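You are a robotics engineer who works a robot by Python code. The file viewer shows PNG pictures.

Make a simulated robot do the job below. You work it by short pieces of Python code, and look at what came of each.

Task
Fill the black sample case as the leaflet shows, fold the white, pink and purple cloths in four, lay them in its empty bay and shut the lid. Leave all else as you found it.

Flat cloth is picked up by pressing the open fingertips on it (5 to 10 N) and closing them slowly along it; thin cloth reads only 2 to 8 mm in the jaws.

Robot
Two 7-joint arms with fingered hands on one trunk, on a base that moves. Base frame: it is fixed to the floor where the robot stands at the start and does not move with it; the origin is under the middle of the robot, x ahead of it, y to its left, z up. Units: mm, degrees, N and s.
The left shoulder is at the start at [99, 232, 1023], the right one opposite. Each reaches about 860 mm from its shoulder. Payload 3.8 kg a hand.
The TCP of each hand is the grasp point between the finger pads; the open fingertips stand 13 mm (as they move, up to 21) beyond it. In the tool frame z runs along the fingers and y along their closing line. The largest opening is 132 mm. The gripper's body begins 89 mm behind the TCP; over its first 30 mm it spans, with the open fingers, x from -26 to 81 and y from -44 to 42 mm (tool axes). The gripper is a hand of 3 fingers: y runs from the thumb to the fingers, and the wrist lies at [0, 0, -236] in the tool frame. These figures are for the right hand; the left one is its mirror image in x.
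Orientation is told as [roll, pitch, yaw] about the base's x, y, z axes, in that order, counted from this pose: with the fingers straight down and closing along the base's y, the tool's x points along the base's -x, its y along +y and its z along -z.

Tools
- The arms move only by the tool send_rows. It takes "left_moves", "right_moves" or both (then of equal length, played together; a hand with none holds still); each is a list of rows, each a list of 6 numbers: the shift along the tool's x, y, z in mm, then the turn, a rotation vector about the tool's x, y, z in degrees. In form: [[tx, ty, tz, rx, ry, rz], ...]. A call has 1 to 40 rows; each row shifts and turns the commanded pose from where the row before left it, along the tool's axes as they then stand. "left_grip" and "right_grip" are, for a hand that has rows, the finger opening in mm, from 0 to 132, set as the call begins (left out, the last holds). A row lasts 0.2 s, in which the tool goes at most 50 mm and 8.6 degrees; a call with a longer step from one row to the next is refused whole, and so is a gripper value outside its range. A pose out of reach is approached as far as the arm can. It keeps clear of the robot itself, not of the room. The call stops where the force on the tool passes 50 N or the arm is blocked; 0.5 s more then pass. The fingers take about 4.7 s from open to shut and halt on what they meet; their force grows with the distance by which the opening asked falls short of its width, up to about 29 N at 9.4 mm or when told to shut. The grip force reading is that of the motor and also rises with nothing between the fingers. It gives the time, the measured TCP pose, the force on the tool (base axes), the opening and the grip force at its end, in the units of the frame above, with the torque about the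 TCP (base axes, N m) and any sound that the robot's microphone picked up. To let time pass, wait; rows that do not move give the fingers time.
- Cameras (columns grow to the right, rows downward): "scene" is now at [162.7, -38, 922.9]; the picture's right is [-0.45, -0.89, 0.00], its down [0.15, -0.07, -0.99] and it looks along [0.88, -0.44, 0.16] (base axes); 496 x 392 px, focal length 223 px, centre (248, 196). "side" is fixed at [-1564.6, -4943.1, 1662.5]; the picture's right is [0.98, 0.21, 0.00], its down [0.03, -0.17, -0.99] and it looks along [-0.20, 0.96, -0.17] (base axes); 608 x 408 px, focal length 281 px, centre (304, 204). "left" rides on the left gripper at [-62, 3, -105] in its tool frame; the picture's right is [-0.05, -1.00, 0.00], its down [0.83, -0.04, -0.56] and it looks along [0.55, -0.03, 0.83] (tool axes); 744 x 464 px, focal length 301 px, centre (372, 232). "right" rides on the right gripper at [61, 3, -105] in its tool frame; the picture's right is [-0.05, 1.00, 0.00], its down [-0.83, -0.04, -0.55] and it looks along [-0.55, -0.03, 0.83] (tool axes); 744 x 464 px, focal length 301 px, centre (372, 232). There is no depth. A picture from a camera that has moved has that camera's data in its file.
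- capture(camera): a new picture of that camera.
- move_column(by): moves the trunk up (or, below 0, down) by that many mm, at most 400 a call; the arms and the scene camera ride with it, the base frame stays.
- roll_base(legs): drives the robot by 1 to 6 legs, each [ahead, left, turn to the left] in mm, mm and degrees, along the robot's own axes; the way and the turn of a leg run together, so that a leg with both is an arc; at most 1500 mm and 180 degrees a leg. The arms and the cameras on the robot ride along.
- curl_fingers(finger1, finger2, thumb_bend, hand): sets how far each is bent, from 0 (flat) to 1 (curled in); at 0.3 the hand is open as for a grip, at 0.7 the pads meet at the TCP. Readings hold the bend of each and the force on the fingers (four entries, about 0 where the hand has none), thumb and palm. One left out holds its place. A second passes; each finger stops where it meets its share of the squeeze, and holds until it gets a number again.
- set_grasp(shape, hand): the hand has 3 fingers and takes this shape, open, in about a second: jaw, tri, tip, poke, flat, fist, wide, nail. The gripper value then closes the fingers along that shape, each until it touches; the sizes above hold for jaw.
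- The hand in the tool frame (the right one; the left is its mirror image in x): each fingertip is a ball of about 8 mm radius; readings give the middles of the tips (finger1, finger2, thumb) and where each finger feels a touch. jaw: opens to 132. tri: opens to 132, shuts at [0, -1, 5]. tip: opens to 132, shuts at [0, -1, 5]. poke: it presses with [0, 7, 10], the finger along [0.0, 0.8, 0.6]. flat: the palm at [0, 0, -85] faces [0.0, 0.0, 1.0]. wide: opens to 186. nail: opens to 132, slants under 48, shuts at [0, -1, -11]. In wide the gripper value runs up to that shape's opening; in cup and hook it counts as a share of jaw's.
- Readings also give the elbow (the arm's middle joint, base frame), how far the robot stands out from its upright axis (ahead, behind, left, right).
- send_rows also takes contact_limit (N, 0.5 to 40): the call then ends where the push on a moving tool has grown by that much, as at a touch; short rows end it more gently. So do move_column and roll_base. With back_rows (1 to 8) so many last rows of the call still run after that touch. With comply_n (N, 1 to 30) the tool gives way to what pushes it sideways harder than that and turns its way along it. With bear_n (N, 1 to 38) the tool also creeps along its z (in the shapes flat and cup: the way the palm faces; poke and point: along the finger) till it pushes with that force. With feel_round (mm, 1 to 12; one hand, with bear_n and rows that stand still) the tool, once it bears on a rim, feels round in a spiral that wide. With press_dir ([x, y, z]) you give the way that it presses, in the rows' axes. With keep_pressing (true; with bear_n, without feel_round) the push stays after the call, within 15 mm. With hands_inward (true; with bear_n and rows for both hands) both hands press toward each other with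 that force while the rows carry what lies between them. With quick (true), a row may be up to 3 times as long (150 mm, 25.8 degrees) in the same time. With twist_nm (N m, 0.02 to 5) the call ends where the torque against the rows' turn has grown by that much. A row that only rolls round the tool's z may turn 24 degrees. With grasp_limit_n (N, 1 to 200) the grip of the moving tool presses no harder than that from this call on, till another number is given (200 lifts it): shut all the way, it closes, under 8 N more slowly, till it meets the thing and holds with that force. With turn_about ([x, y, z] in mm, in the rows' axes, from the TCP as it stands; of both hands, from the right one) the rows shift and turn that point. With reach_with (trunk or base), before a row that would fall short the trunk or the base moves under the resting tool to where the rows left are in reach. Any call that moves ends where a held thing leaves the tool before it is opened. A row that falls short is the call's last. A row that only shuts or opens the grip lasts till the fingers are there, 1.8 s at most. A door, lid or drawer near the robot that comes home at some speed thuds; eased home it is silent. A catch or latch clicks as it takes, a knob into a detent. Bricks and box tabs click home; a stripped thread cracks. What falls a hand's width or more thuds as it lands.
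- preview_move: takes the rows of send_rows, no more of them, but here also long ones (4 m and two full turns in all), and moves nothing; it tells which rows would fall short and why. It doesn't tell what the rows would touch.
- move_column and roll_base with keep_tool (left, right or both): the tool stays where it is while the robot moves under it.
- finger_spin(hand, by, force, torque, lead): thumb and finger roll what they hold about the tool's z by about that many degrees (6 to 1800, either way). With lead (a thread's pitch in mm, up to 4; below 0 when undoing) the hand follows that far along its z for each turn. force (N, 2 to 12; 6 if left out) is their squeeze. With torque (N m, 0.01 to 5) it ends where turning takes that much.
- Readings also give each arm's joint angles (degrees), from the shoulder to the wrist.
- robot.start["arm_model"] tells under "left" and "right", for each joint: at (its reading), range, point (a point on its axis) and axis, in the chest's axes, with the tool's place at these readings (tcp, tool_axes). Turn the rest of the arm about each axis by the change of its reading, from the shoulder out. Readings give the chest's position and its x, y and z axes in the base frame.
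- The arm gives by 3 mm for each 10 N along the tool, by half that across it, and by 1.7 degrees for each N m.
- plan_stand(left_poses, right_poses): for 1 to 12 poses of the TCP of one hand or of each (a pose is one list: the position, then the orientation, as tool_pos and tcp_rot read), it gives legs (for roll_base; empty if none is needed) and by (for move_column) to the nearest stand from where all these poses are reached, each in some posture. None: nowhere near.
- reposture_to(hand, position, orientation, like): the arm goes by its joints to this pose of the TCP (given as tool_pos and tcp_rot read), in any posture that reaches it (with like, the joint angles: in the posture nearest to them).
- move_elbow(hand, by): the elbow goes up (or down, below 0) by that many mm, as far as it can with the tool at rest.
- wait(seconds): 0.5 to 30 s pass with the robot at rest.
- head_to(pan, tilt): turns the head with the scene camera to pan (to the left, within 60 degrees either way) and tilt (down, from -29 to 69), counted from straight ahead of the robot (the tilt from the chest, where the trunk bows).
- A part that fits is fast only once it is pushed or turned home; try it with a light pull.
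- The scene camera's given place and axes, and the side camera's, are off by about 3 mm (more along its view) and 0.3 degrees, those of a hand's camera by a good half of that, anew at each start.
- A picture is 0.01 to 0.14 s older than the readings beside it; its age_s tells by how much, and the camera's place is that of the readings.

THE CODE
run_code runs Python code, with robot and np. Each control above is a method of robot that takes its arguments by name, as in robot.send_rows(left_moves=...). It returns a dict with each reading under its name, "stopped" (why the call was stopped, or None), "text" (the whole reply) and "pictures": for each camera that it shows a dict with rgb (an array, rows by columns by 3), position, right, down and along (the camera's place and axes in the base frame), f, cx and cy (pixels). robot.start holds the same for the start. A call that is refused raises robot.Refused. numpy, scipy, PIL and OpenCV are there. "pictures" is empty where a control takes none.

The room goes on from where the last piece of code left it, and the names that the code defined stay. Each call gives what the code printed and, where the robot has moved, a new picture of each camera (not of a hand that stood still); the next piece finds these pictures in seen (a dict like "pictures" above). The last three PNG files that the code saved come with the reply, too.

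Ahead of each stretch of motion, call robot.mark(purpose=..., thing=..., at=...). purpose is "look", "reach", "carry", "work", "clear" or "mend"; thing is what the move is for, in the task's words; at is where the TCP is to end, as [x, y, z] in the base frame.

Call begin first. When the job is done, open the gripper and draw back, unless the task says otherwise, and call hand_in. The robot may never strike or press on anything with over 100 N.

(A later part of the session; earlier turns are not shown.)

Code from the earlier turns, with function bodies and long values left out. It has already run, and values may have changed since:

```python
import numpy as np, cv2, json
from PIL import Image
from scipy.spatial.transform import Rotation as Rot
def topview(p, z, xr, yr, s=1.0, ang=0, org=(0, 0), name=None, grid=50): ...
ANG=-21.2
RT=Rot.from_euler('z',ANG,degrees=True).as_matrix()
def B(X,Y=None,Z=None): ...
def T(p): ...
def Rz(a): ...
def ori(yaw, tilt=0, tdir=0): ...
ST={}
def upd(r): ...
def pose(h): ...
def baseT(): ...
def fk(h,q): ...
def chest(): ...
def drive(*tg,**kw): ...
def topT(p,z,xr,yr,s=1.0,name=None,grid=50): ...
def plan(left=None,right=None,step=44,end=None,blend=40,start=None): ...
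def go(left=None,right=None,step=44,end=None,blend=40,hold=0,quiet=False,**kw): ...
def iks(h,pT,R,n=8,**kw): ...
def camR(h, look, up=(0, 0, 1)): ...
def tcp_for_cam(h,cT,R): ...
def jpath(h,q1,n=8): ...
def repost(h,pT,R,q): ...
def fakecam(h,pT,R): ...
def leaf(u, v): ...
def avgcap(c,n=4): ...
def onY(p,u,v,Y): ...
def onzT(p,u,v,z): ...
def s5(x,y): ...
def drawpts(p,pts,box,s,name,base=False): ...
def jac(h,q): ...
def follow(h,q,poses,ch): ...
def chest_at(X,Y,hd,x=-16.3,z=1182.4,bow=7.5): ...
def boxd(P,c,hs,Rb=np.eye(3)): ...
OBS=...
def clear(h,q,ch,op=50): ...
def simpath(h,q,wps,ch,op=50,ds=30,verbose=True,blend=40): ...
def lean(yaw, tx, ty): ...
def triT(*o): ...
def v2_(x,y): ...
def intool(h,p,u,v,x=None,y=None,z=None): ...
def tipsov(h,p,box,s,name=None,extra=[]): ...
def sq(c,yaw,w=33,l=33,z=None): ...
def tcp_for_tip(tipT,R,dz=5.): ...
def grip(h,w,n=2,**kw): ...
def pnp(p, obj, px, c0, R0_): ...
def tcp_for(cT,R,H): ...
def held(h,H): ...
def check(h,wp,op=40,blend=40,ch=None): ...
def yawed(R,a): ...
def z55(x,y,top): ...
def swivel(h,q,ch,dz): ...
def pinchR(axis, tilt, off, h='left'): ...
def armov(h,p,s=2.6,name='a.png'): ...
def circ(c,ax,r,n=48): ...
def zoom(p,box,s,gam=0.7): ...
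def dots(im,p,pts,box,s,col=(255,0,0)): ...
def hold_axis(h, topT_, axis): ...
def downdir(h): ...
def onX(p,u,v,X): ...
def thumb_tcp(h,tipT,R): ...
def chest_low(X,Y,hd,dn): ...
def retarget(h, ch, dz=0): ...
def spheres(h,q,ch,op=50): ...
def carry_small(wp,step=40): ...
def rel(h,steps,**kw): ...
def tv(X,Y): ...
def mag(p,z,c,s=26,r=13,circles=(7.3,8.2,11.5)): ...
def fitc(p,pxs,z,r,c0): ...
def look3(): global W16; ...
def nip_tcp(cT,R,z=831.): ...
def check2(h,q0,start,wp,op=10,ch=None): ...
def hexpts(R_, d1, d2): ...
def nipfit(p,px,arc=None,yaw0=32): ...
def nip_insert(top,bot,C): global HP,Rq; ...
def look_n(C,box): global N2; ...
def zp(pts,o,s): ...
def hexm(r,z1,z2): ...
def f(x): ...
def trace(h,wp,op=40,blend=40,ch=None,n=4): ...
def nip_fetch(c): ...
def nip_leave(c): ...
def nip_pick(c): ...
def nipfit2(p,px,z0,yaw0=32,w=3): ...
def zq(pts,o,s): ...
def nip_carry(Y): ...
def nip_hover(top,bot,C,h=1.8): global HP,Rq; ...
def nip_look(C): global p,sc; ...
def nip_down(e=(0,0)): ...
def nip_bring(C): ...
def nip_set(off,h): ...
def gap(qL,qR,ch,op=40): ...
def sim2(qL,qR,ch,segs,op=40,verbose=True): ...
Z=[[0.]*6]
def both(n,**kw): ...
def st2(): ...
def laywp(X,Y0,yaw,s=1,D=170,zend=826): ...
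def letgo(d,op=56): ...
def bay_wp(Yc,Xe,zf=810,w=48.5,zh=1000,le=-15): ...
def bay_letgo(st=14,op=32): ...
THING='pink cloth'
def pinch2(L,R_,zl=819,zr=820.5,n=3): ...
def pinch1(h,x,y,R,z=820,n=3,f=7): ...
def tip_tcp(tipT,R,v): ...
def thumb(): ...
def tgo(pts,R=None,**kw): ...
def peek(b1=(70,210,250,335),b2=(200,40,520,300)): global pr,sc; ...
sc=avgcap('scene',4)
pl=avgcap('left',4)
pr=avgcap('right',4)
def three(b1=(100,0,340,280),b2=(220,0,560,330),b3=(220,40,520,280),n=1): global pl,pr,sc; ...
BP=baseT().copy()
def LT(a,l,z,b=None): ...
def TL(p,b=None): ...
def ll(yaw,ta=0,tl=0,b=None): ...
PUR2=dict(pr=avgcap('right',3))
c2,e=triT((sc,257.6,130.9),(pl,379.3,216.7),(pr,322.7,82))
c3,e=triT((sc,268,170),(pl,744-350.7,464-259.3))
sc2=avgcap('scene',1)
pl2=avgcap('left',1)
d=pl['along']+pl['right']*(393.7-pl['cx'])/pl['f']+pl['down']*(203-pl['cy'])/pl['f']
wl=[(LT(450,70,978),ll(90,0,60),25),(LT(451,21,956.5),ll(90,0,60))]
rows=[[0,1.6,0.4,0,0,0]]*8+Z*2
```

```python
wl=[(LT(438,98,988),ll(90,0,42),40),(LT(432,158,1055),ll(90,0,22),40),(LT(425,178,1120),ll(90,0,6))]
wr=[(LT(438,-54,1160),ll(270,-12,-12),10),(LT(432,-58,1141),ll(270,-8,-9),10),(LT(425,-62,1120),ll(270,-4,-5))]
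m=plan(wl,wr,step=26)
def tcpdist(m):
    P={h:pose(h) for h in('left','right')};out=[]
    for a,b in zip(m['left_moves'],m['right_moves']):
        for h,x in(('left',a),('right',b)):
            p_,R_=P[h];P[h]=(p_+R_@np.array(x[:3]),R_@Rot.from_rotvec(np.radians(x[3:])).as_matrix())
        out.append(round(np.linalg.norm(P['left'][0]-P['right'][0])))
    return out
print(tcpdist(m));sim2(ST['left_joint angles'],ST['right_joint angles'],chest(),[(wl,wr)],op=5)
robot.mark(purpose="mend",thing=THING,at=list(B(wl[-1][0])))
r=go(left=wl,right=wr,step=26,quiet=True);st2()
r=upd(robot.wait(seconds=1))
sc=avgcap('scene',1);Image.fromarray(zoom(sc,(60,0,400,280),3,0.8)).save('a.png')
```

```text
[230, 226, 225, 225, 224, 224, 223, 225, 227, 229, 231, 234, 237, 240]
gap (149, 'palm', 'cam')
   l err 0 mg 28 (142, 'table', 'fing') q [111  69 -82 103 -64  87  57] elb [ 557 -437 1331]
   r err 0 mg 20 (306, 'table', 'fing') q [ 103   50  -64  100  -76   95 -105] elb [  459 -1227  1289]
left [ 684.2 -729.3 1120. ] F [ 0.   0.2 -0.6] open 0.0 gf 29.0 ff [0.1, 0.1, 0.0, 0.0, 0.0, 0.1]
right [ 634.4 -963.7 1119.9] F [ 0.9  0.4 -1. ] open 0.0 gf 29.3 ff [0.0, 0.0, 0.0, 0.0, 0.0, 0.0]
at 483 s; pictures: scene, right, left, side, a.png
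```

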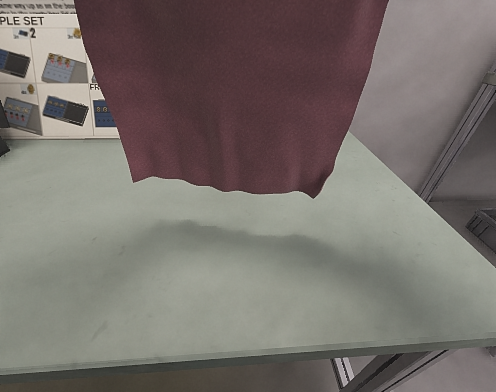

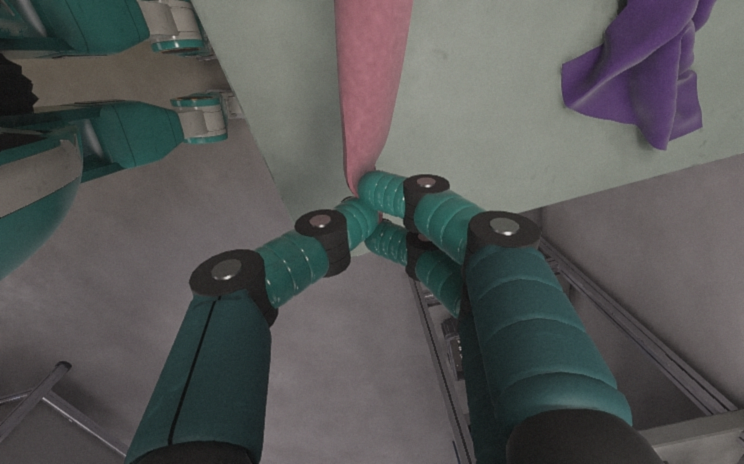

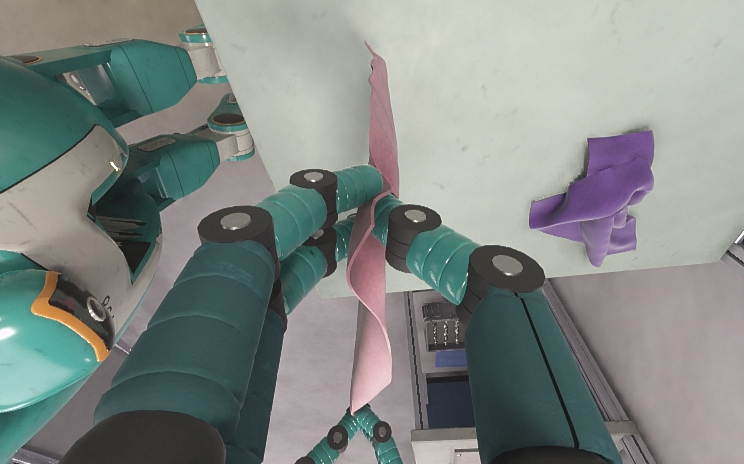

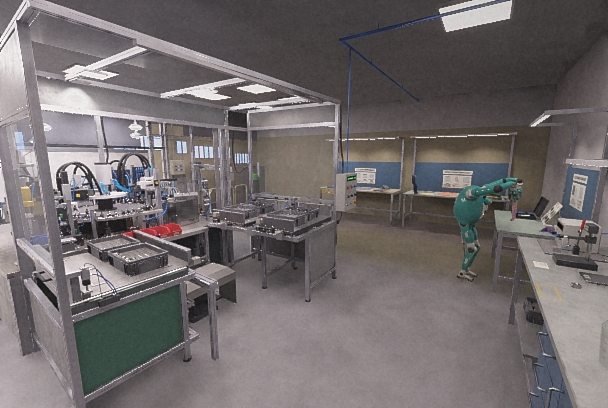

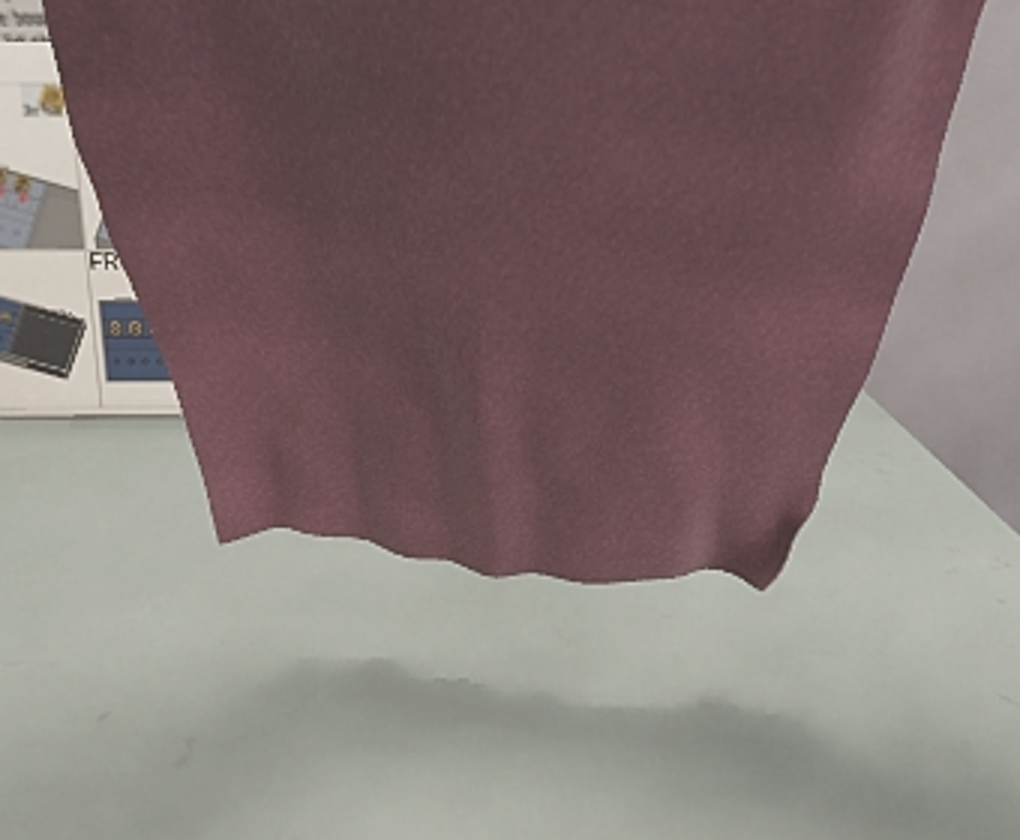

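```python
def flatwp(l,yaw,tl,a0=305,a1=585,zt=1062):
    return [(LT(a0+8,l,zt+30),ll(yaw,0,tl),14),(LT(a0+4,l,zt-6),ll(yaw,0,tl*0.7),18),(LT(a0+145,l,zt-128),ll(yaw,-2,0),50),(LT(a1-28,l,840),ll(yaw,-4,0),20),(LT(a1,l,826),ll(yaw,-4,0))]
wl=flatwp(178,90,6);wr=flatwp(-64,270,-5)
sim2(ST['left_joint angles'],ST['right_joint angles'],chest(),[(wl[:2],wr[:2]),(wl[2:],wr[2:])],op=5)
m=plan(wl,wr,step=24);print(len(m['left_moves']),robot.preview_move(**m)['text'][:200])
```

```text
gap (144, 'palm', 'cam')
   l err 0 mg 11 (242, 'table', 'fing') q [109  79 -84 133 -68  78  75] elb [ 531 -394 1323]
   r err 0 mg 19 (242, 'table', 'fing') q [ 99  53 -66 125 -75  89 -86] elb [  450 -1246  1271]
gap (127, 'palm', 'cam')
   l err 0 mg 14 (12, 'table', 'fing') q [ 86  38 -93  59 -84  66  39] elb [ 622 -564 1165]
   r err 0 mg 22 (12, 'table', 'fing') q [  84   21  -80   48  -95   74 -136] elb [  511 -1119  1132]
23 every row is in reach
left fingertips at the last pose, as now bent (base frame): [[513.0, -1003.0, 821.0], [499.0, -1023.0, 820.0], [513.0, -1018.0, 823.0]]
right fingertips at the last pose, as now
at 485 s; pictures: scene, side
```

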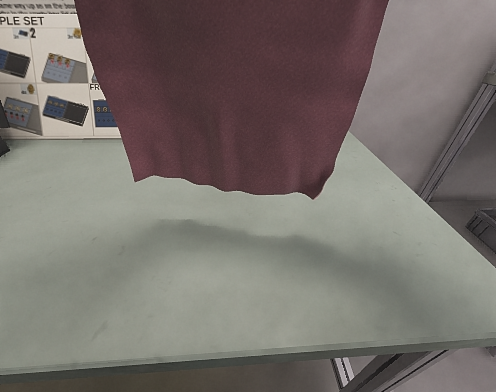

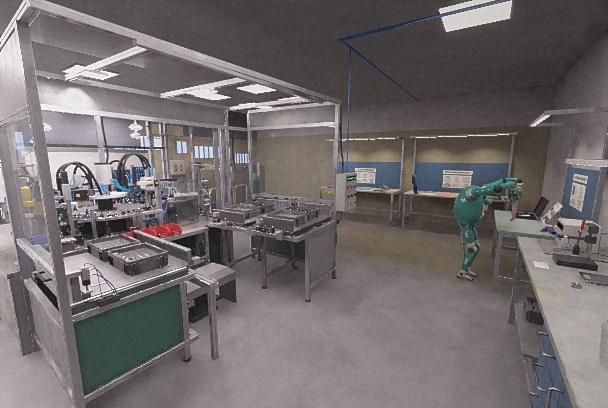

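```python
robot.mark(purpose="mend",thing=THING,at=list(B(wl[-1][0])))
r=go(left=wl[:1],right=wr[:1],step=14,end=5,quiet=True)
r=go(left=wl[1:],right=wr[1:],step=22,quiet=True);print(r['stopped']);st2()
def topL(p,z,ar,lr,s,name=None,grid=50,b=None):
    b=BP if b is None else b;o=B(b[0],b[1],0)
    return topview(p,z,ar,lr,s,ANG+b[2],org=(o[0],o[1]),name=name,grid=grid)
sc=avgcap('scene',4);im=topL(sc,806,(260,660),(-150,260),2,'a.png')
```

```text
None
left [ 840.9 -762.8  826. ] F [-0.7 -0.5 -0.1] open 0.0 gf 28.8 ff [0.0, 0.1, 0.0, 0.0, 0.0, 0.1]
right [ 788.3 -999.   824.2] F [ 0.8  0.6 -0.2] open 0.0 gf 29.4 ff [0.0, 0.0, 0.0, 0.0, 0.0, 0.0]
at 493 s; pictures: scene, right, left, side, a.png
```

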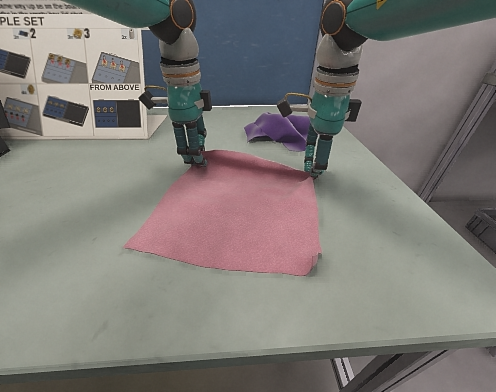

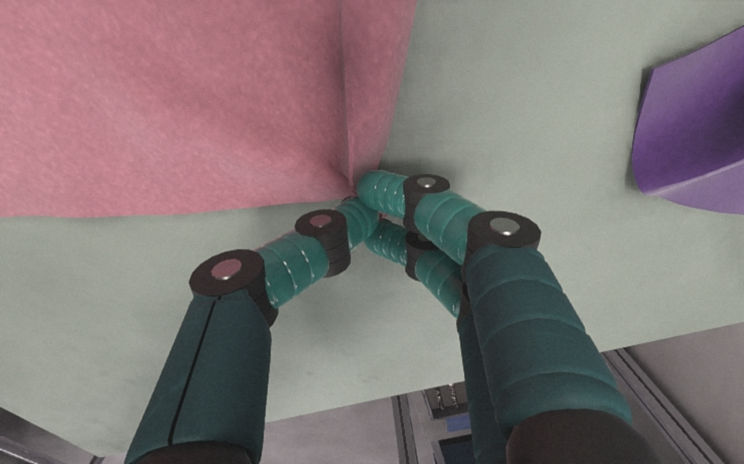

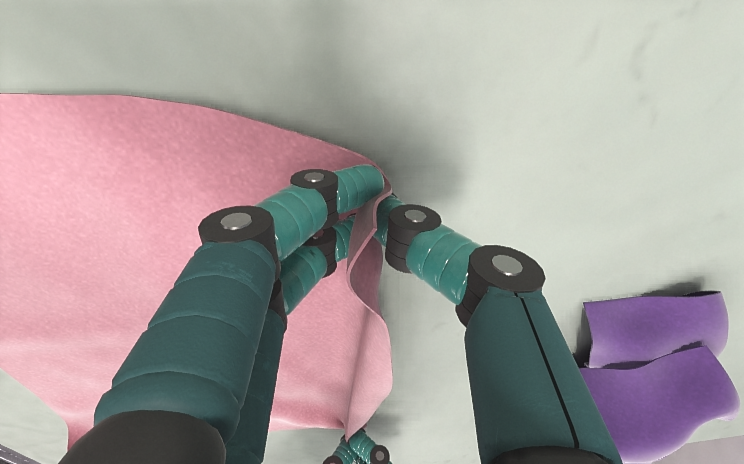

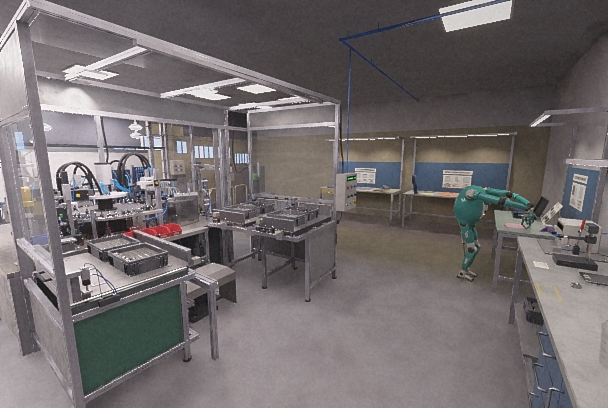

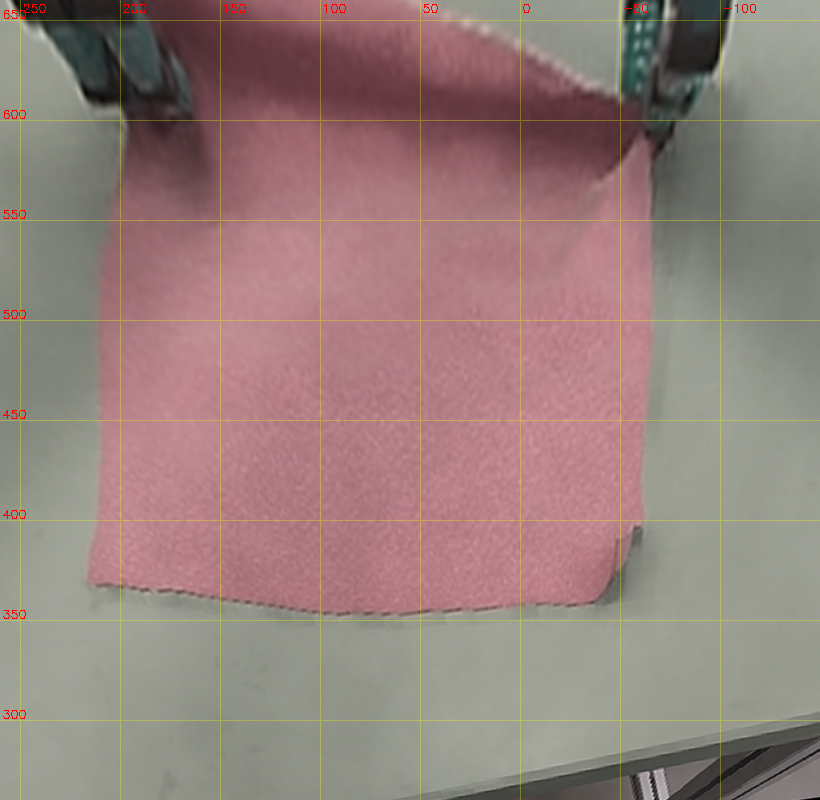

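```python
sc=avgcap('scene',4);pl=avgcap('left',3);pr=avgcap('right',3)
st2()
topL(sc,806,(300,950),(-400,350),1.3,'a.png')
Image.fromarray(pl['rgb']).rotate(180).save('b.png');Image.fromarray(pr['rgb']).rotate(180).save('c.png')
```

```text
left [ 840.9 -762.8  826. ] F [-0.7 -0.5 -0.1] open 0.0 gf 28.8 ff [0.0, 0.1, 0.0, 0.0, 0.0, 0.1]
right [ 788.3 -999.   824.2] F [ 0.8  0.6 -0.2] open 0.0 gf 29.4 ff [0.0, 0.0, 0.0, 0.0, 0.0, 0.0]
at 493 s; pictures: a.png, b.png, c.png
```

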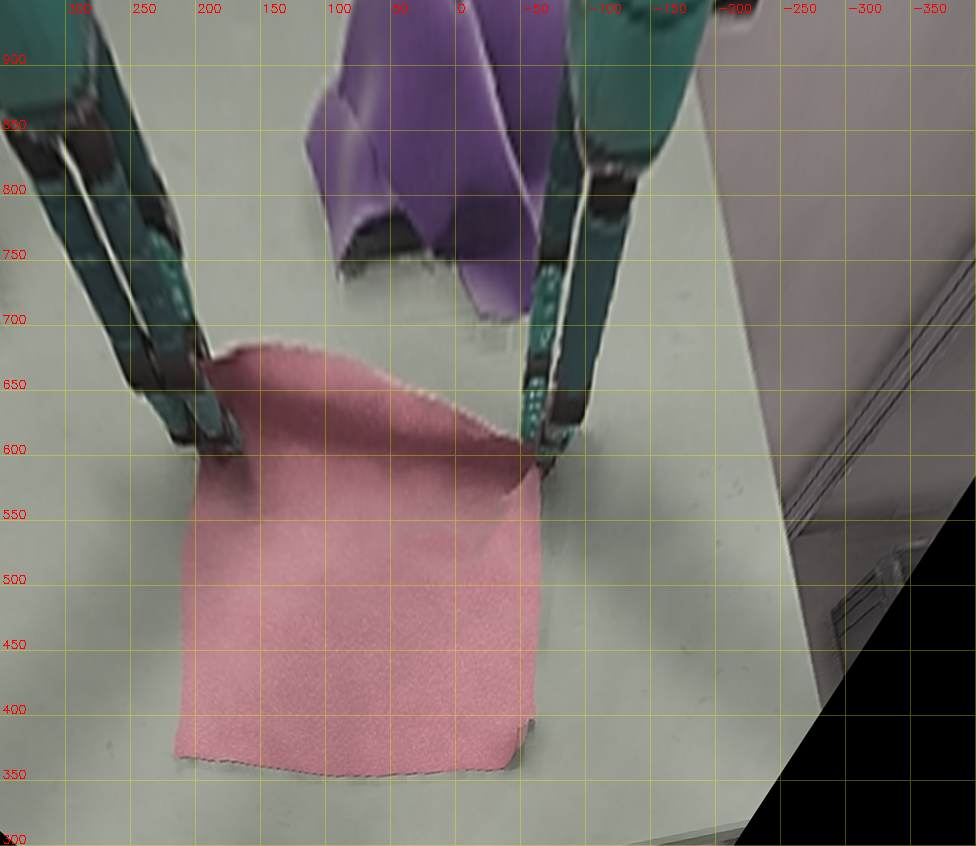

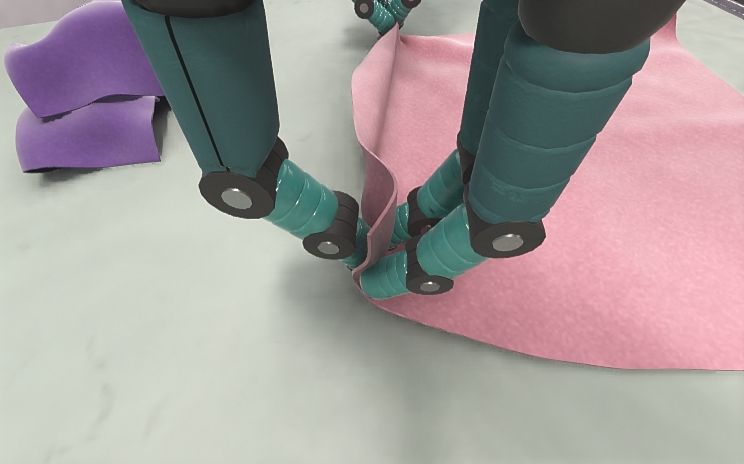

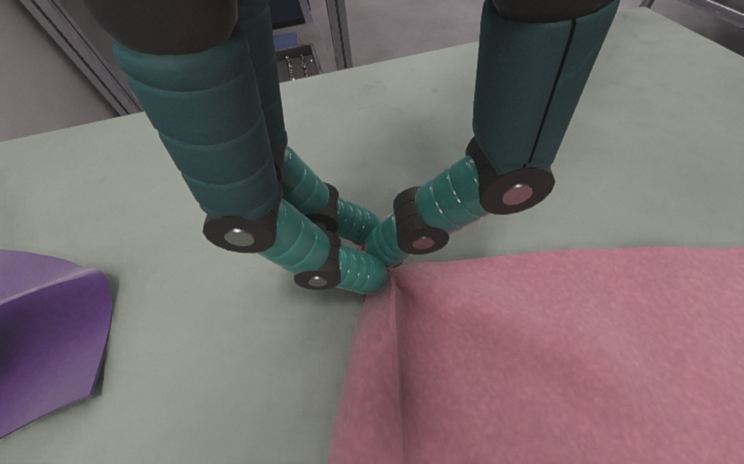

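```python
THING='pink cloth'
d=(0.978,-0.208,0)
robot.mark(purpose="clear",thing=THING,at=list(B(T(pose('left')[0])+np.array(d)*27+(0,0,30))))
r=letgo(d,op=56);print(r['stopped']);st2()
sc=avgcap('scene',3);pl=avgcap('left',2);pr=avgcap('right',2)
topL(sc,806,(300,950),(-400,350),1.3,'a.png')
Image.fromarray(pl['rgb']).rotate(180).save('b.png');Image.fromarray(pr['rgb']).rotate(180).save('c.png')
```

```text
None
left [ 866.3 -768.3  855.8] F [-0.3  0.5 -0.5] open 56.1 gf 0.1 ff [0.0, 0.1, 0.0, 0.0, 0.0, 0.0]
right [  813.6 -1004.1   854.2] F [ 0.4 -0.4 -1.3] open 56.4 gf 0.0 ff [0.0, 0.0, 0.0, 0.0, 0.1, 0.1]
at 495 s; pictures: scene, right, left, side, a.png, b.png, c.png
```

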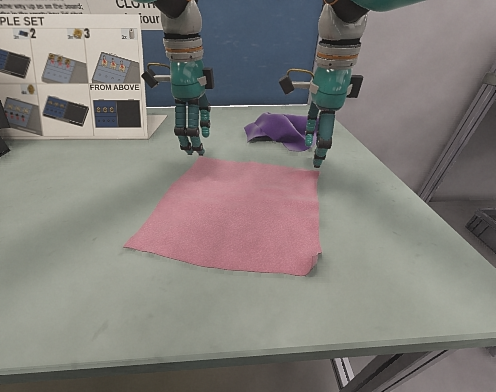

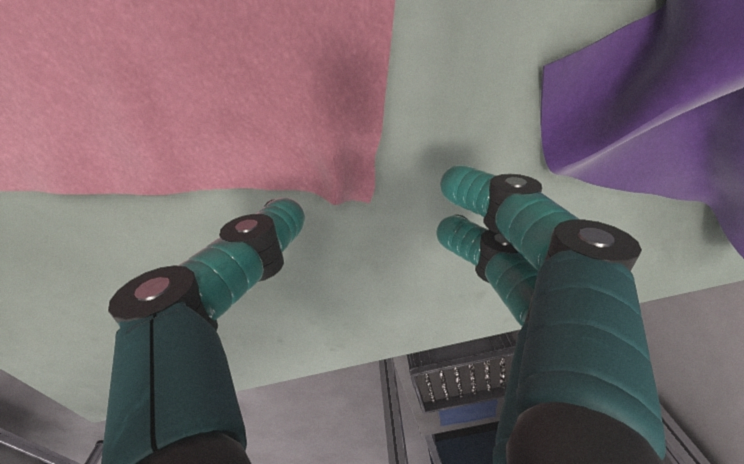

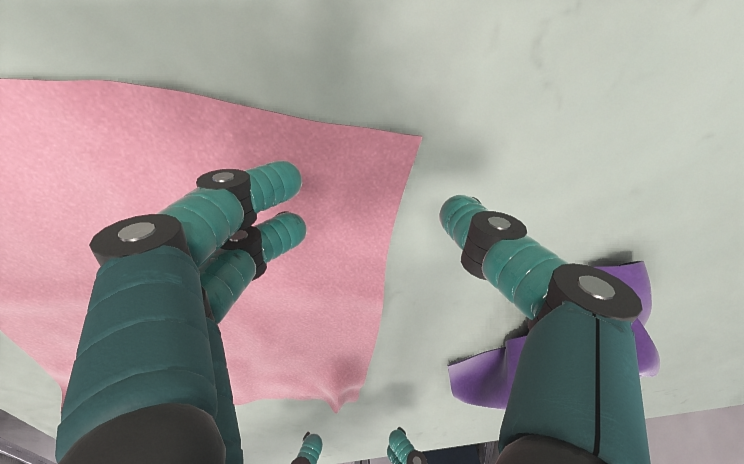

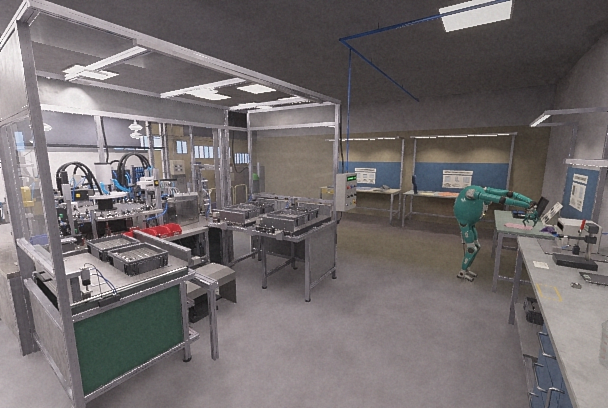

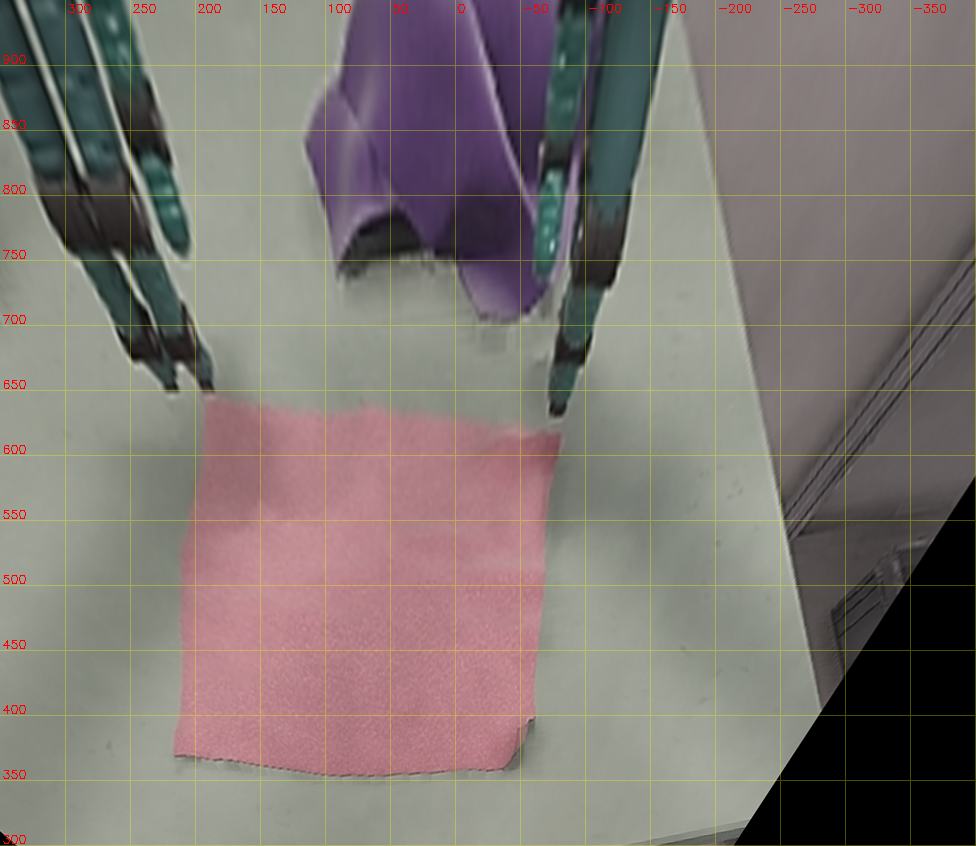

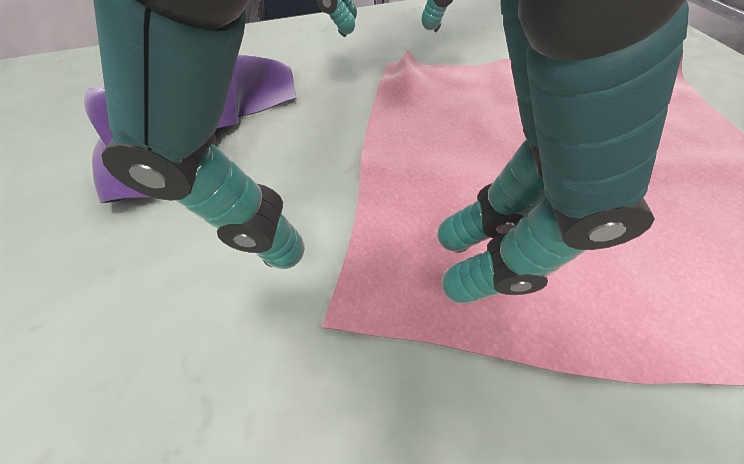

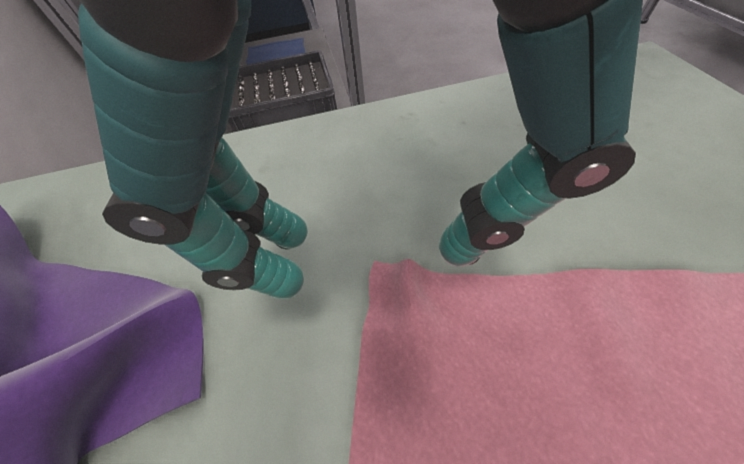

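```python
print({k:v for k,v in OBS.items()})
print(ST['left_joints'] if 'left_joints' in ST else [k for k in ST])
print(baseT(),ST['stands out'] if 'stands out' in ST else '')
```

```text
{'lid': (array([1021.,  -70.,  972.]), array([ 15., 220., 123.]), array([[ 0.9,  0. ,  0.3],
       [ 0. ,  1. ,  0. ],
       [-0.3,  0. ,  0.9]])), 'tab': (array([1067.,  -68., 1101.]), array([ 5., 32., 16.]), array([[ 0.9,  0. ,  0.3],
       [ 0. ,  1. ,  0. ],
       [-0.3,  0. ,  0.9]])), 'wall': (array([1465.,    0., 1000.]), array([ 100., 3000., 1500.]), array([[1., 0., 0.],
       [0., 1., 0.],
       [0., 0., 1.]])), 'post': (array([1315.,  292., 1200.]), array([  28.,   24., 1200.]), array([[1., 0., 0.],
       [0., 1., 0.],
       [0., 0., 1.]])), 'panel': (array([1320., -430., 1100.]), array([ 20., 720., 320.]), array([[1., 0., 0.],
       [0., 1., 0.],
       [0., 0., 1.]])), 'leaflet': (array([1110., -400.,  940.]), array([100., 215., 133.]), array([[1., 0., 0.],
       [0., 1., 0.],
       [0., 0., 1.]])), 'table': (array([ 890., -421.,  790.]), array([395., 743.,  10.]), array([[1., 0., 0.],
       [0., 1., 0.],
       [0., 0., 1.]])), 'front': (array([711., -68., 830.]), array([  3., 217.,  25.]), array([[1., 0., 0.],
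       [0., 1., 0.],
       [0., 0., 1.]])), 'rwall': (array([ 834., -285.,  830.]), array([124.,   3.,  25.]), array([[1., 0., 0.],
       [0., 1., 0.],
       [0., 0., 1.]])), 'nest': (array([834.,  42., 840.]), array([124., 108.,  36.]), array([[1., 0., 0.],
       [0., 1., 0.],
       [0., 0., 1.]]))}
['stopped', 't', 'left_tool_pos', 'left_tcp_rot', 'left_ft_force', 'left_wrist_torque', 'left_opening', 'left_gripper_force', 'left_shape', 'left_bend', 'left_finger forces', 'left_fingertips', 'left_joint angles', 'left_elbow', 'right_tool_pos', 'right_tcp_rot', 'right_ft_force', 'right_wrist_torque', 'right_opening', 'right_gripper_force', 'right_shape', 'right_bend', 'right_finger forces', 'right_fingertips', 'right_joint angles', 'right_elbow', 'trunk travel left (down, up)', 'robot x, y, heading', 'stands out', 'chest position', 'chest axes', 'head pan, tilt', "right joints allow a turn about the tool's z of", "left joints allow a turn about the tool's z of", 'left_mean force', 'left_touch', 'right_mean force', 'stopped in row 7 (left hand)', 'stopped in row 8 (left hand)', 'stopped in row 9 (left hand)', 'stopped in row 5 (left hand)', 'the left tool went since the first touch', 'stopped in row 10 (left hand)', 'stops so far', 'stopped in leg 1', 'stopped in row 11 (left hand)', 'stopped in row 6 (left hand)', 'left_still pressing with']
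[ 231.5 -814.5  -12. ] [680.0, 280.0, 380.0, 310.0]
at 495 s; pictures: none, as the robot has not moved
```

```python
def rotw(wp,c,ang):
    # rotate waypoints (T frame) about point c by ang
    out=[]
    for w in wp:
        p=np.array(w[0],float);q=np.array([c[0],c[1],0])+Rz(ang)@(p-np.array([c[0],c[1],0]))
        out.append((q,RT@Rz(ang)@RT.T@w[1])+tuple(w[2:]))
    return out
def foldplan(pf,pn,yawc,shift=(0,-70),ang=None):
    # pf,pn: far and near pinch in T; yawc: the cloth's axis in T
    ang=yawc if ang is None else ang
    c=(np.array(pf[:2])+np.array(pn[:2]))/2;w=np.linalg.norm(np.array(pf[:2])-np.array(pn[:2]))/2
    c2=c+(Rz(yawc)@np.array([shift[0],shift[1],0]))[:2]
    lift=[];lay=[]
    for s,yaw,p in((1,0,pf),(-1,180,pn)):
        top=rotw([((c2[0]+s*w,c2[1],972),lean(yaw,0,0))],c2,ang)
        lift.append([((p[0],p[1],850),ori(yaw+yawc),25)]+top)
        lay.append(rotw(laywp(c2[0]+s*w,c2[1],yaw),c2,ang))
    return lift,lay
pf=LT(605,58,815);pn=LT(379,77,815);yc=-16.7
print(pf,pn)
qL,qR=ST['left_joint angles'],ST['right_joint angles']
lift,lay=foldplan(pf,pn,yc,shift=(-25,-80))
for b in[(231.5,-814.5,-12),(235,-850,-15)]:
    print(b);ch=chest_at(*b) if b[1]!=-814.5 else chest()
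    segs=[([((pf[0]-5,pf[1]+50,880),ori(yc+35),40),((pf[0],pf[1],845),ori(yc))],[(LT(470,-70,880),ori(yc+235),60),((pn[0],pn[1],845),ori(yc+180))]),([(pf,ori(yc))],[(pn,ori(yc+180))]),tuple(lift),tuple(lay)]
    sim2(qL,qR,ch,segs,44)
```

```text
[ 835.3 -883.6  815. ] [ 618.2 -818.   815. ]
(231.5, -814.5, -12)
gap (-11, 'fore', 'fore')
   l err 0 mg 11 (32, 'table', 'fing') q [ 90   6 -85  13 -82  78 -71] elb [ 581 -737 1139]
   r err 0 mg 32 (32, 'table', 'fing') q [  84   17  -79   87 -102   83    2] elb [  514 -1095  1125]
gap (-6, 'fore', 'fore')
   l err 7 mg 13 (2, 'table', 'fing') q [ 87   6 -86  15 -82  75 -70] elb [ 581 -729 1124]
   r err 0 mg 34 (2, 'table', 'fing') q [  82   15  -81   85 -104   80    1] elb [  510 -1091  1109]
gap (-4, 'fore', 'fore')
   l err 0 mg 15 (25, 'table', 'fing') q [102  12 -83  35 -79  87 -52] elb [ 592 -728 1218]
   r err 0 mg 22 (25, 'table', 'fing') q [ 90  35 -69 110 -90  93   8] elb [  499 -1178  1195]
gap (2, 'fore', 'fore')
   l err 0 mg 32 (3, 'table', 'fing') q [ 77  36 -76  46 -73  69 -75] elb [ 615 -560 1124]
   r err 0 mg 0 (3, 'table', 'fing') q [ 94 -23 -85  28 -96  95 -15] elb [ 464 -875 1124]
(235, -850, -15)
gap (47, 'fore', 'fore')
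   l err 0 mg 40 (31, 'table', 'fing') q [ 88  30 -87  51 -84  74 -53] elb [ 640 -670 1158]
   r err 0 mg 31 (31, 'table', 'fing') q [  87    8  -79   81 -102   83    2] elb [  514 -1095  1122]
gap (46, 'fore', 'fore')
   l err 0 mg 42 (2, 'table', 'fing') q [ 86  27 -88  47 -85  72 -55] elb [ 637 -678 1140]
   r err 0 mg 30 (2, 'table', 'fing') q [  85    7  -82   78 -104   81    1] elb [  510 -1091  1106]
gap (47, 'fore', 'fore')
   l err 0 mg 30 (25, 'table', 'fing') q [101  29 -83  59 -80  85 -42] elb [ 637 -696 1230]
   r err 0 mg 21 (25, 'table', 'fing') q [ 93  26 -69 106 -91  94  10] elb [  509 -1180  1189]
gap (29, 'fore', 'fore')
   l err 0 mg 34 (3, 'table', 'fing') q [ 75  49 -76  61 -73  67 -72] elb [ 628 -544 1131]
   r err 25 mg 0 (10, 'table', 'fing') q [ 98 -23 -87  35 -93  91  -9] elb [ 470 -919 1133]
at 495 s; pictures: none, as the robot has not moved
```

```python
for b,sh in[((232,-850,-12),(-25,-105)),((232,-860,-10),(-25,-110)),((232,-850,-14),(-30,-110))]:
    lift,lay=foldplan(pf,pn,yc,shift=sh)
    print(b,sh);ch=chest_at(*b)
    segs=[([((pf[0]-5,pf[1]+50,880),ori(yc+35),40),((pf[0],pf[1],845),ori(yc))],[(LT(470,-70,880),ori(yc+235),60),((pn[0],pn[1],845),ori(yc+180))]),([(pf,ori(yc))],[(pn,ori(yc+180))]),tuple(lift),tuple(lay)]
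    sim2(qL,qR,ch,segs,44)
print(T(chest()[0]),T(chest_at(*baseT())[0]))
```

```text
(232, -850, -12) (-25, -105)
gap (30, 'fore', 'fore')
   l err 0 mg 39 (31, 'table', 'fing') q [ 89  23 -86  42 -84  76 -58] elb [ 622 -687 1153]
   r err 0 mg 32 (31, 'table', 'fing') q [  86   11  -79   83 -102   83    4] elb [  523 -1099  1122]
gap (27, 'fore', 'fore')
   l err 0 mg 35 (2, 'table', 'fing') q [ 87  20 -87  37 -84  73 -61] elb [ 616 -698 1134]
   r err 0 mg 33 (2, 'table', 'fing') q [  84   10  -81   81 -104   81    3] elb [  519 -1095  1106]
gap (30, 'fore', 'fore')
   l err 0 mg 29 (27, 'table', 'fing') q [102  19 -83  48 -80  86 -46] elb [ 612 -731 1224]
   r err 0 mg 22 (27, 'table', 'fing') q [ 91  33 -69 112 -90  93  12] elb [  510 -1205  1191]
gap (13, 'fore', 'fore')
   l err 0 mg 32 (3, 'table', 'fing') q [ 77  41 -76  55 -74  68 -71] elb [ 618 -568 1125]
   r err 1 mg 0 (3, 'table', 'fing') q [ 97 -23 -90  31 -89  93 -12] elb [ 470 -908 1129]
(232, -860, -10) (-25, -110)
gap (22, 'fore', 'fore')
   l err 0 mg 38 (31, 'table', 'fing') q [ 90  21 -86  40 -84  76 -61] elb [ 613 -696 1151]
   r err 0 mg 32 (31, 'table', 'fing') q [  86   12  -79   83 -102   83    5] elb [  532 -1102  1122]
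gap (19, 'fore', 'fore')
   l err 0 mg 32 (2, 'table', 'fing') q [ 87  17 -87  34 -84  74 -63] elb [ 607 -708 1132]
   r err 0 mg 33 (2, 'table', 'fing') q [  84   11  -81   81 -104   81    4] elb [  528 -1098  1106]
gap (21, 'fore', 'fore')
   l err 0 mg 29 (24, 'table', 'fing') q [103  17 -83  46 -80  86 -47] elb [ 603 -741 1223]
   r err 0 mg 22 (24, 'table', 'fing') q [ 91  34 -69 113 -90  93  14] elb [  520 -1212  1190]
gap (6, 'fore', 'fore')
   l err 0 mg 32 (3, 'table', 'fing') q [ 78  38 -76  52 -74  69 -73] elb [ 611 -581 1124]
   r err 0 mg 1 (3, 'table', 'fing') q [ 95 -22 -84  32 -96  96 -10] elb [ 476 -919 1122]
(232, -850, -14) (-30, -110)
gap (40, 'fore', 'fore')
   l err 0 mg 39 (31, 'table', 'fing') q [ 89  27 -87  47 -84  75 -55] elb [ 632 -677 1156]
   r err 0 mg 32 (31, 'table', 'fing') q [  87    9  -79   81 -102   83    2] elb [  515 -1096  1122]
gap (38, 'fore', 'fore')
   l err 0 mg 41 (2, 'table', 'fing') q [ 86  25 -87  43 -85  73 -57] elb [ 628 -686 1137]
   r err 0 mg 31 (2, 'table', 'fing') q [  85    8  -81   79 -104   81    1] elb [  511 -1092  1106]
gap (39, 'fore', 'fore')
   l err 0 mg 30 (24, 'table', 'fing') q [102  23 -83  54 -80  85 -42] elb [ 623 -723 1227]
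   r err 0 mg 22 (24, 'table', 'fing') q [ 92  32 -69 112 -90  93  11] elb [  500 -1208  1190]
gap (26, 'fore', 'fore')
   l err 0 mg 33 (3, 'table', 'fing') q [ 76  45 -76  61 -74  66 -68] elb [ 624 -557 1129]
   r err 2 mg 0 (4, 'table', 'fing') q [ 98 -23 -90  34 -89  93 -11] elb [ 468 -916 1131]
[ 209.7 -809.2 1184.4] [ 215.6 -811.1 1182.4]
at 495 s; pictures: none, as the robot has not moved
```

```python
robot.mark(purpose="reach",thing=THING,at=list(B(pf)))
r=drive((232,-850,-14))
wl=[((pf[0]+8,pf[1]+40,872),ori(yc+40),40),((pf[0],pf[1],850),ori(yc))]
wr=[(LT(470,-60,878),ori(yc+225),60),((pn[0],pn[1],850),ori(yc+180))]
sim2(ST['left_joint angles'],ST['right_joint angles'],chest(),[(wl,wr)],50)
```

```text
stopped None base [ 226.1 -847.7  -13.9] stands out [680.0, 280.0, 380.0, 310.0]
gap (33, 'fore', 'fore')
   l err 0 mg 39 (37, 'table', 'fing') q [ 88  26 -87  44 -83  75 -57] elb [ 625 -683 1158]
   r err 0 mg 32 (37, 'table', 'fing') q [  87    9  -79   80 -101   83    1] elb [  510 -1094  1129]
at 496 s; pictures: scene, right, left, side
```

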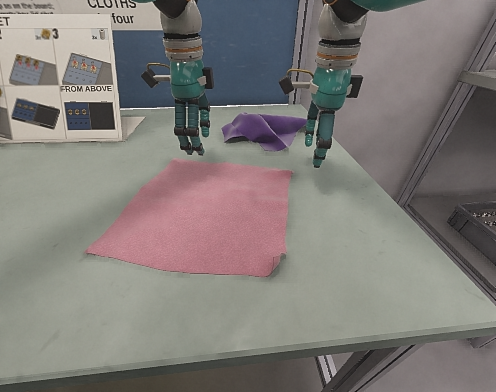

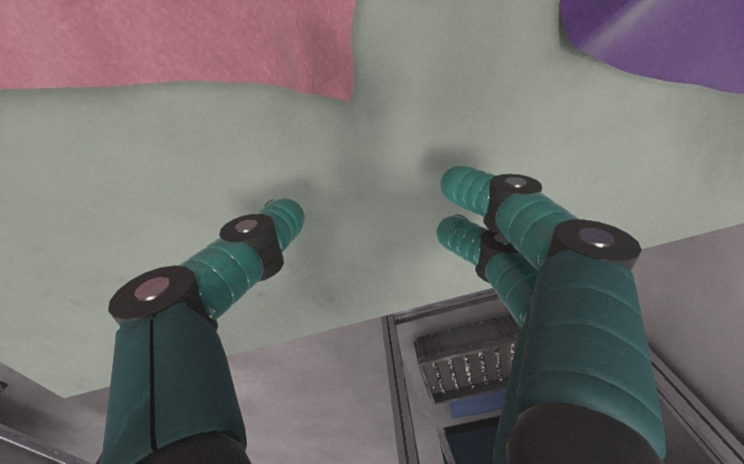

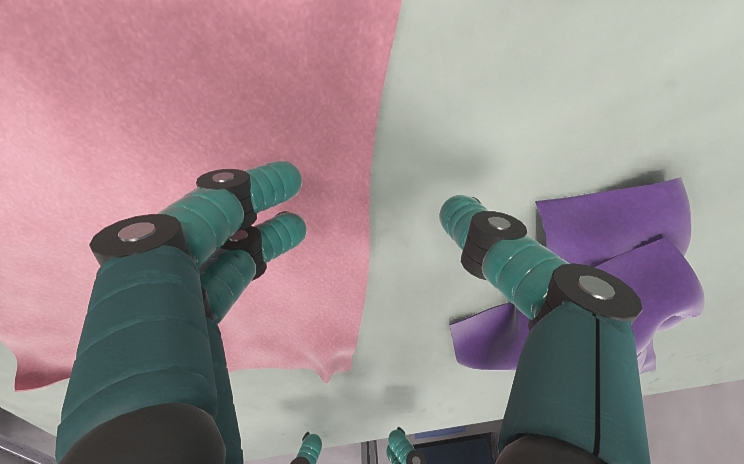

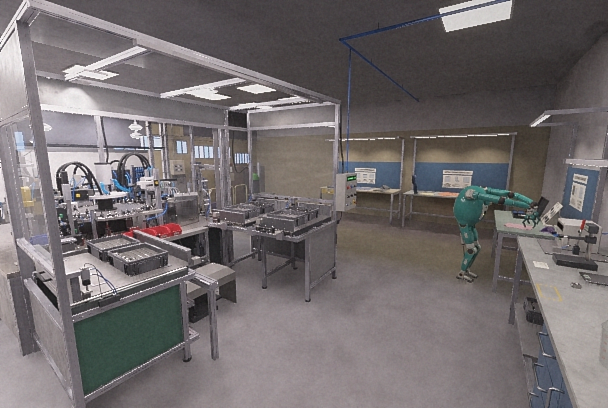

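```python
sc=avgcap('scene',4);pl=avgcap('left',3)
Image.fromarray(zoom(sc,(245,235,305,290),12,1)).save('a.png')
Image.fromarray(zoom(pl,(0,320,120,420),7,1)).save('b.png')
topT(sc,806,(500,950),(-1100,-620),1.8,'c.png')
```

```text
at 496 s; pictures: a.png, b.png, c.png
```

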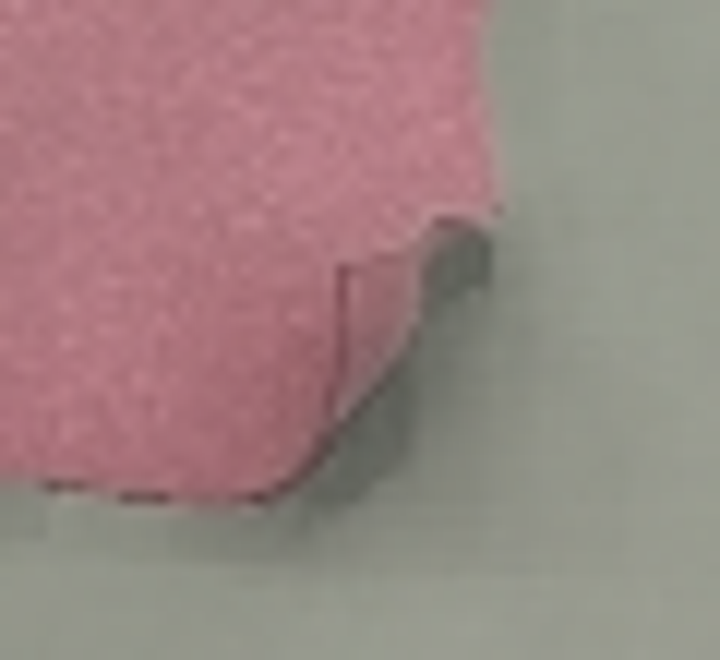

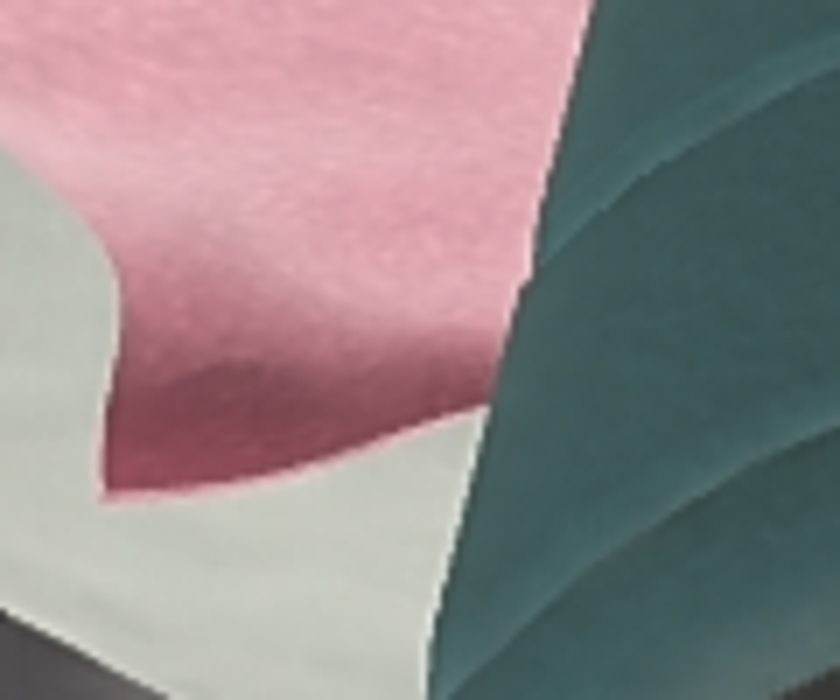

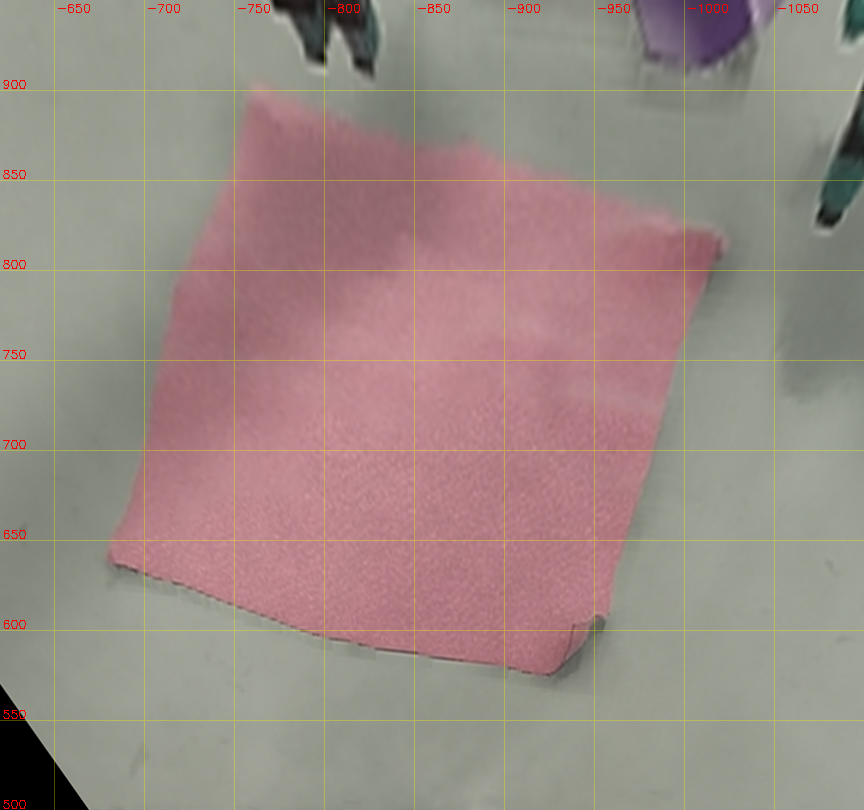

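```python
print(triT((sc,245+340/12,235+264/12),(pl,103/7,320+500/7)))
print(ST['right_fingertips'],ST['right_opening'])
```

```text
(array([ 586.5, -931.1,  827.1]), [2.8, 2.8])
[[12.8, 35.8, 4.5], [-11.9, 35.4, 5.3], [0.4, -37.0, 3.9]] 56.4
at 496 s; pictures: none, as the robot has not moved
```

```python
pf=np.array([838.,-881,815]);pn=np.array([616.,-819,815])
pe=np.array([615.,-904,822]);Re=ori(133)
wl=[((pf[0]+8,pf[1]+40,872),ori(yc+40),40),((pf[0],pf[1],855),ori(yc))]
wr=[((720,-975,880),ori(200),60),((pe[0]+4,pe[1]+4,858),ori(138),20),(pe,Re)]
q1=sim2(ST['left_joint angles'],ST['right_joint angles'],chest(),[(wl,wr)],50)
```

```text
gap (83, 'palm', 'cam')
   l err 0 mg 39 (41, 'table', 'fing') q [ 88  26 -86  44 -83  76 -58] elb [ 625 -682 1160]
   r err 0 mg 32 (9, 'table', 'fing') q [  81   22  -81   90 -104   81   28] elb [  494 -1172  1114]
at 496 s; pictures: none, as the robot has not moved
```

```python
robot.mark(purpose="mend",thing=THING,at=list(B(pe)))
r=go(left=wl,right=wr,step=40,end=14,left_grip=44,right_grip=20,quiet=True);print(r['stopped']);st2()
r=upd(robot.send_rows(right_moves=Z*3,bear_n=4));print(T(pose('right')[0]),T(ST['right_ft_force']))
pr0=avgcap('right',1)
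dv=np.array([np.cos(np.radians(223)),np.sin(np.radians(223)),0])
r=rel('right',[dv*2.6]*8+[dv*0],right_grip=62,bear_n=4);print(r['stopped']);st2()
sc=avgcap('scene',3);pr=avgcap('right',2)
Image.fromarray(pr0['rgb']).rotate(180).save('a.png');Image.fromarray(pr['rgb']).rotate(180).save('b.png')
Image.fromarray(zoom(sc,(200,190,330,300),6,1)).save('c.png')
```

```text
None
left [ 838.4 -880.3  858.8] F [-0.3  1.1 -0.9] open 42.8 gf 0.0 ff [0.1, 0.0, 0.0, 0.0, 0.0, 0.0]
right [ 616.1 -903.7  825.6] F [ 0.8 -1.  -0.9] open 20.1 gf 0.0 ff [0.0, 0.0, 0.0, 0.0, 0.0, 0.0]
[ 616.5 -904.2  820. ] [ 0.9 -0.8 -1.1]
None
left [ 838.2 -880.2  859. ] F [-0.2  1.  -1.2] open 42.8 gf 0.2 ff [0.1, 0.1, 0.0, 0.0, 0.0, 0.0]
right [ 601.6 -917.   816.7] F [1.1 0.8 6.3] open 62.9 gf 0.1 ff [0.0, 0.0, 0.1, 0.0, 0.0, 0.0]
at 504 s; pictures: scene, right, left, side, a.png, b.png, c.png
```

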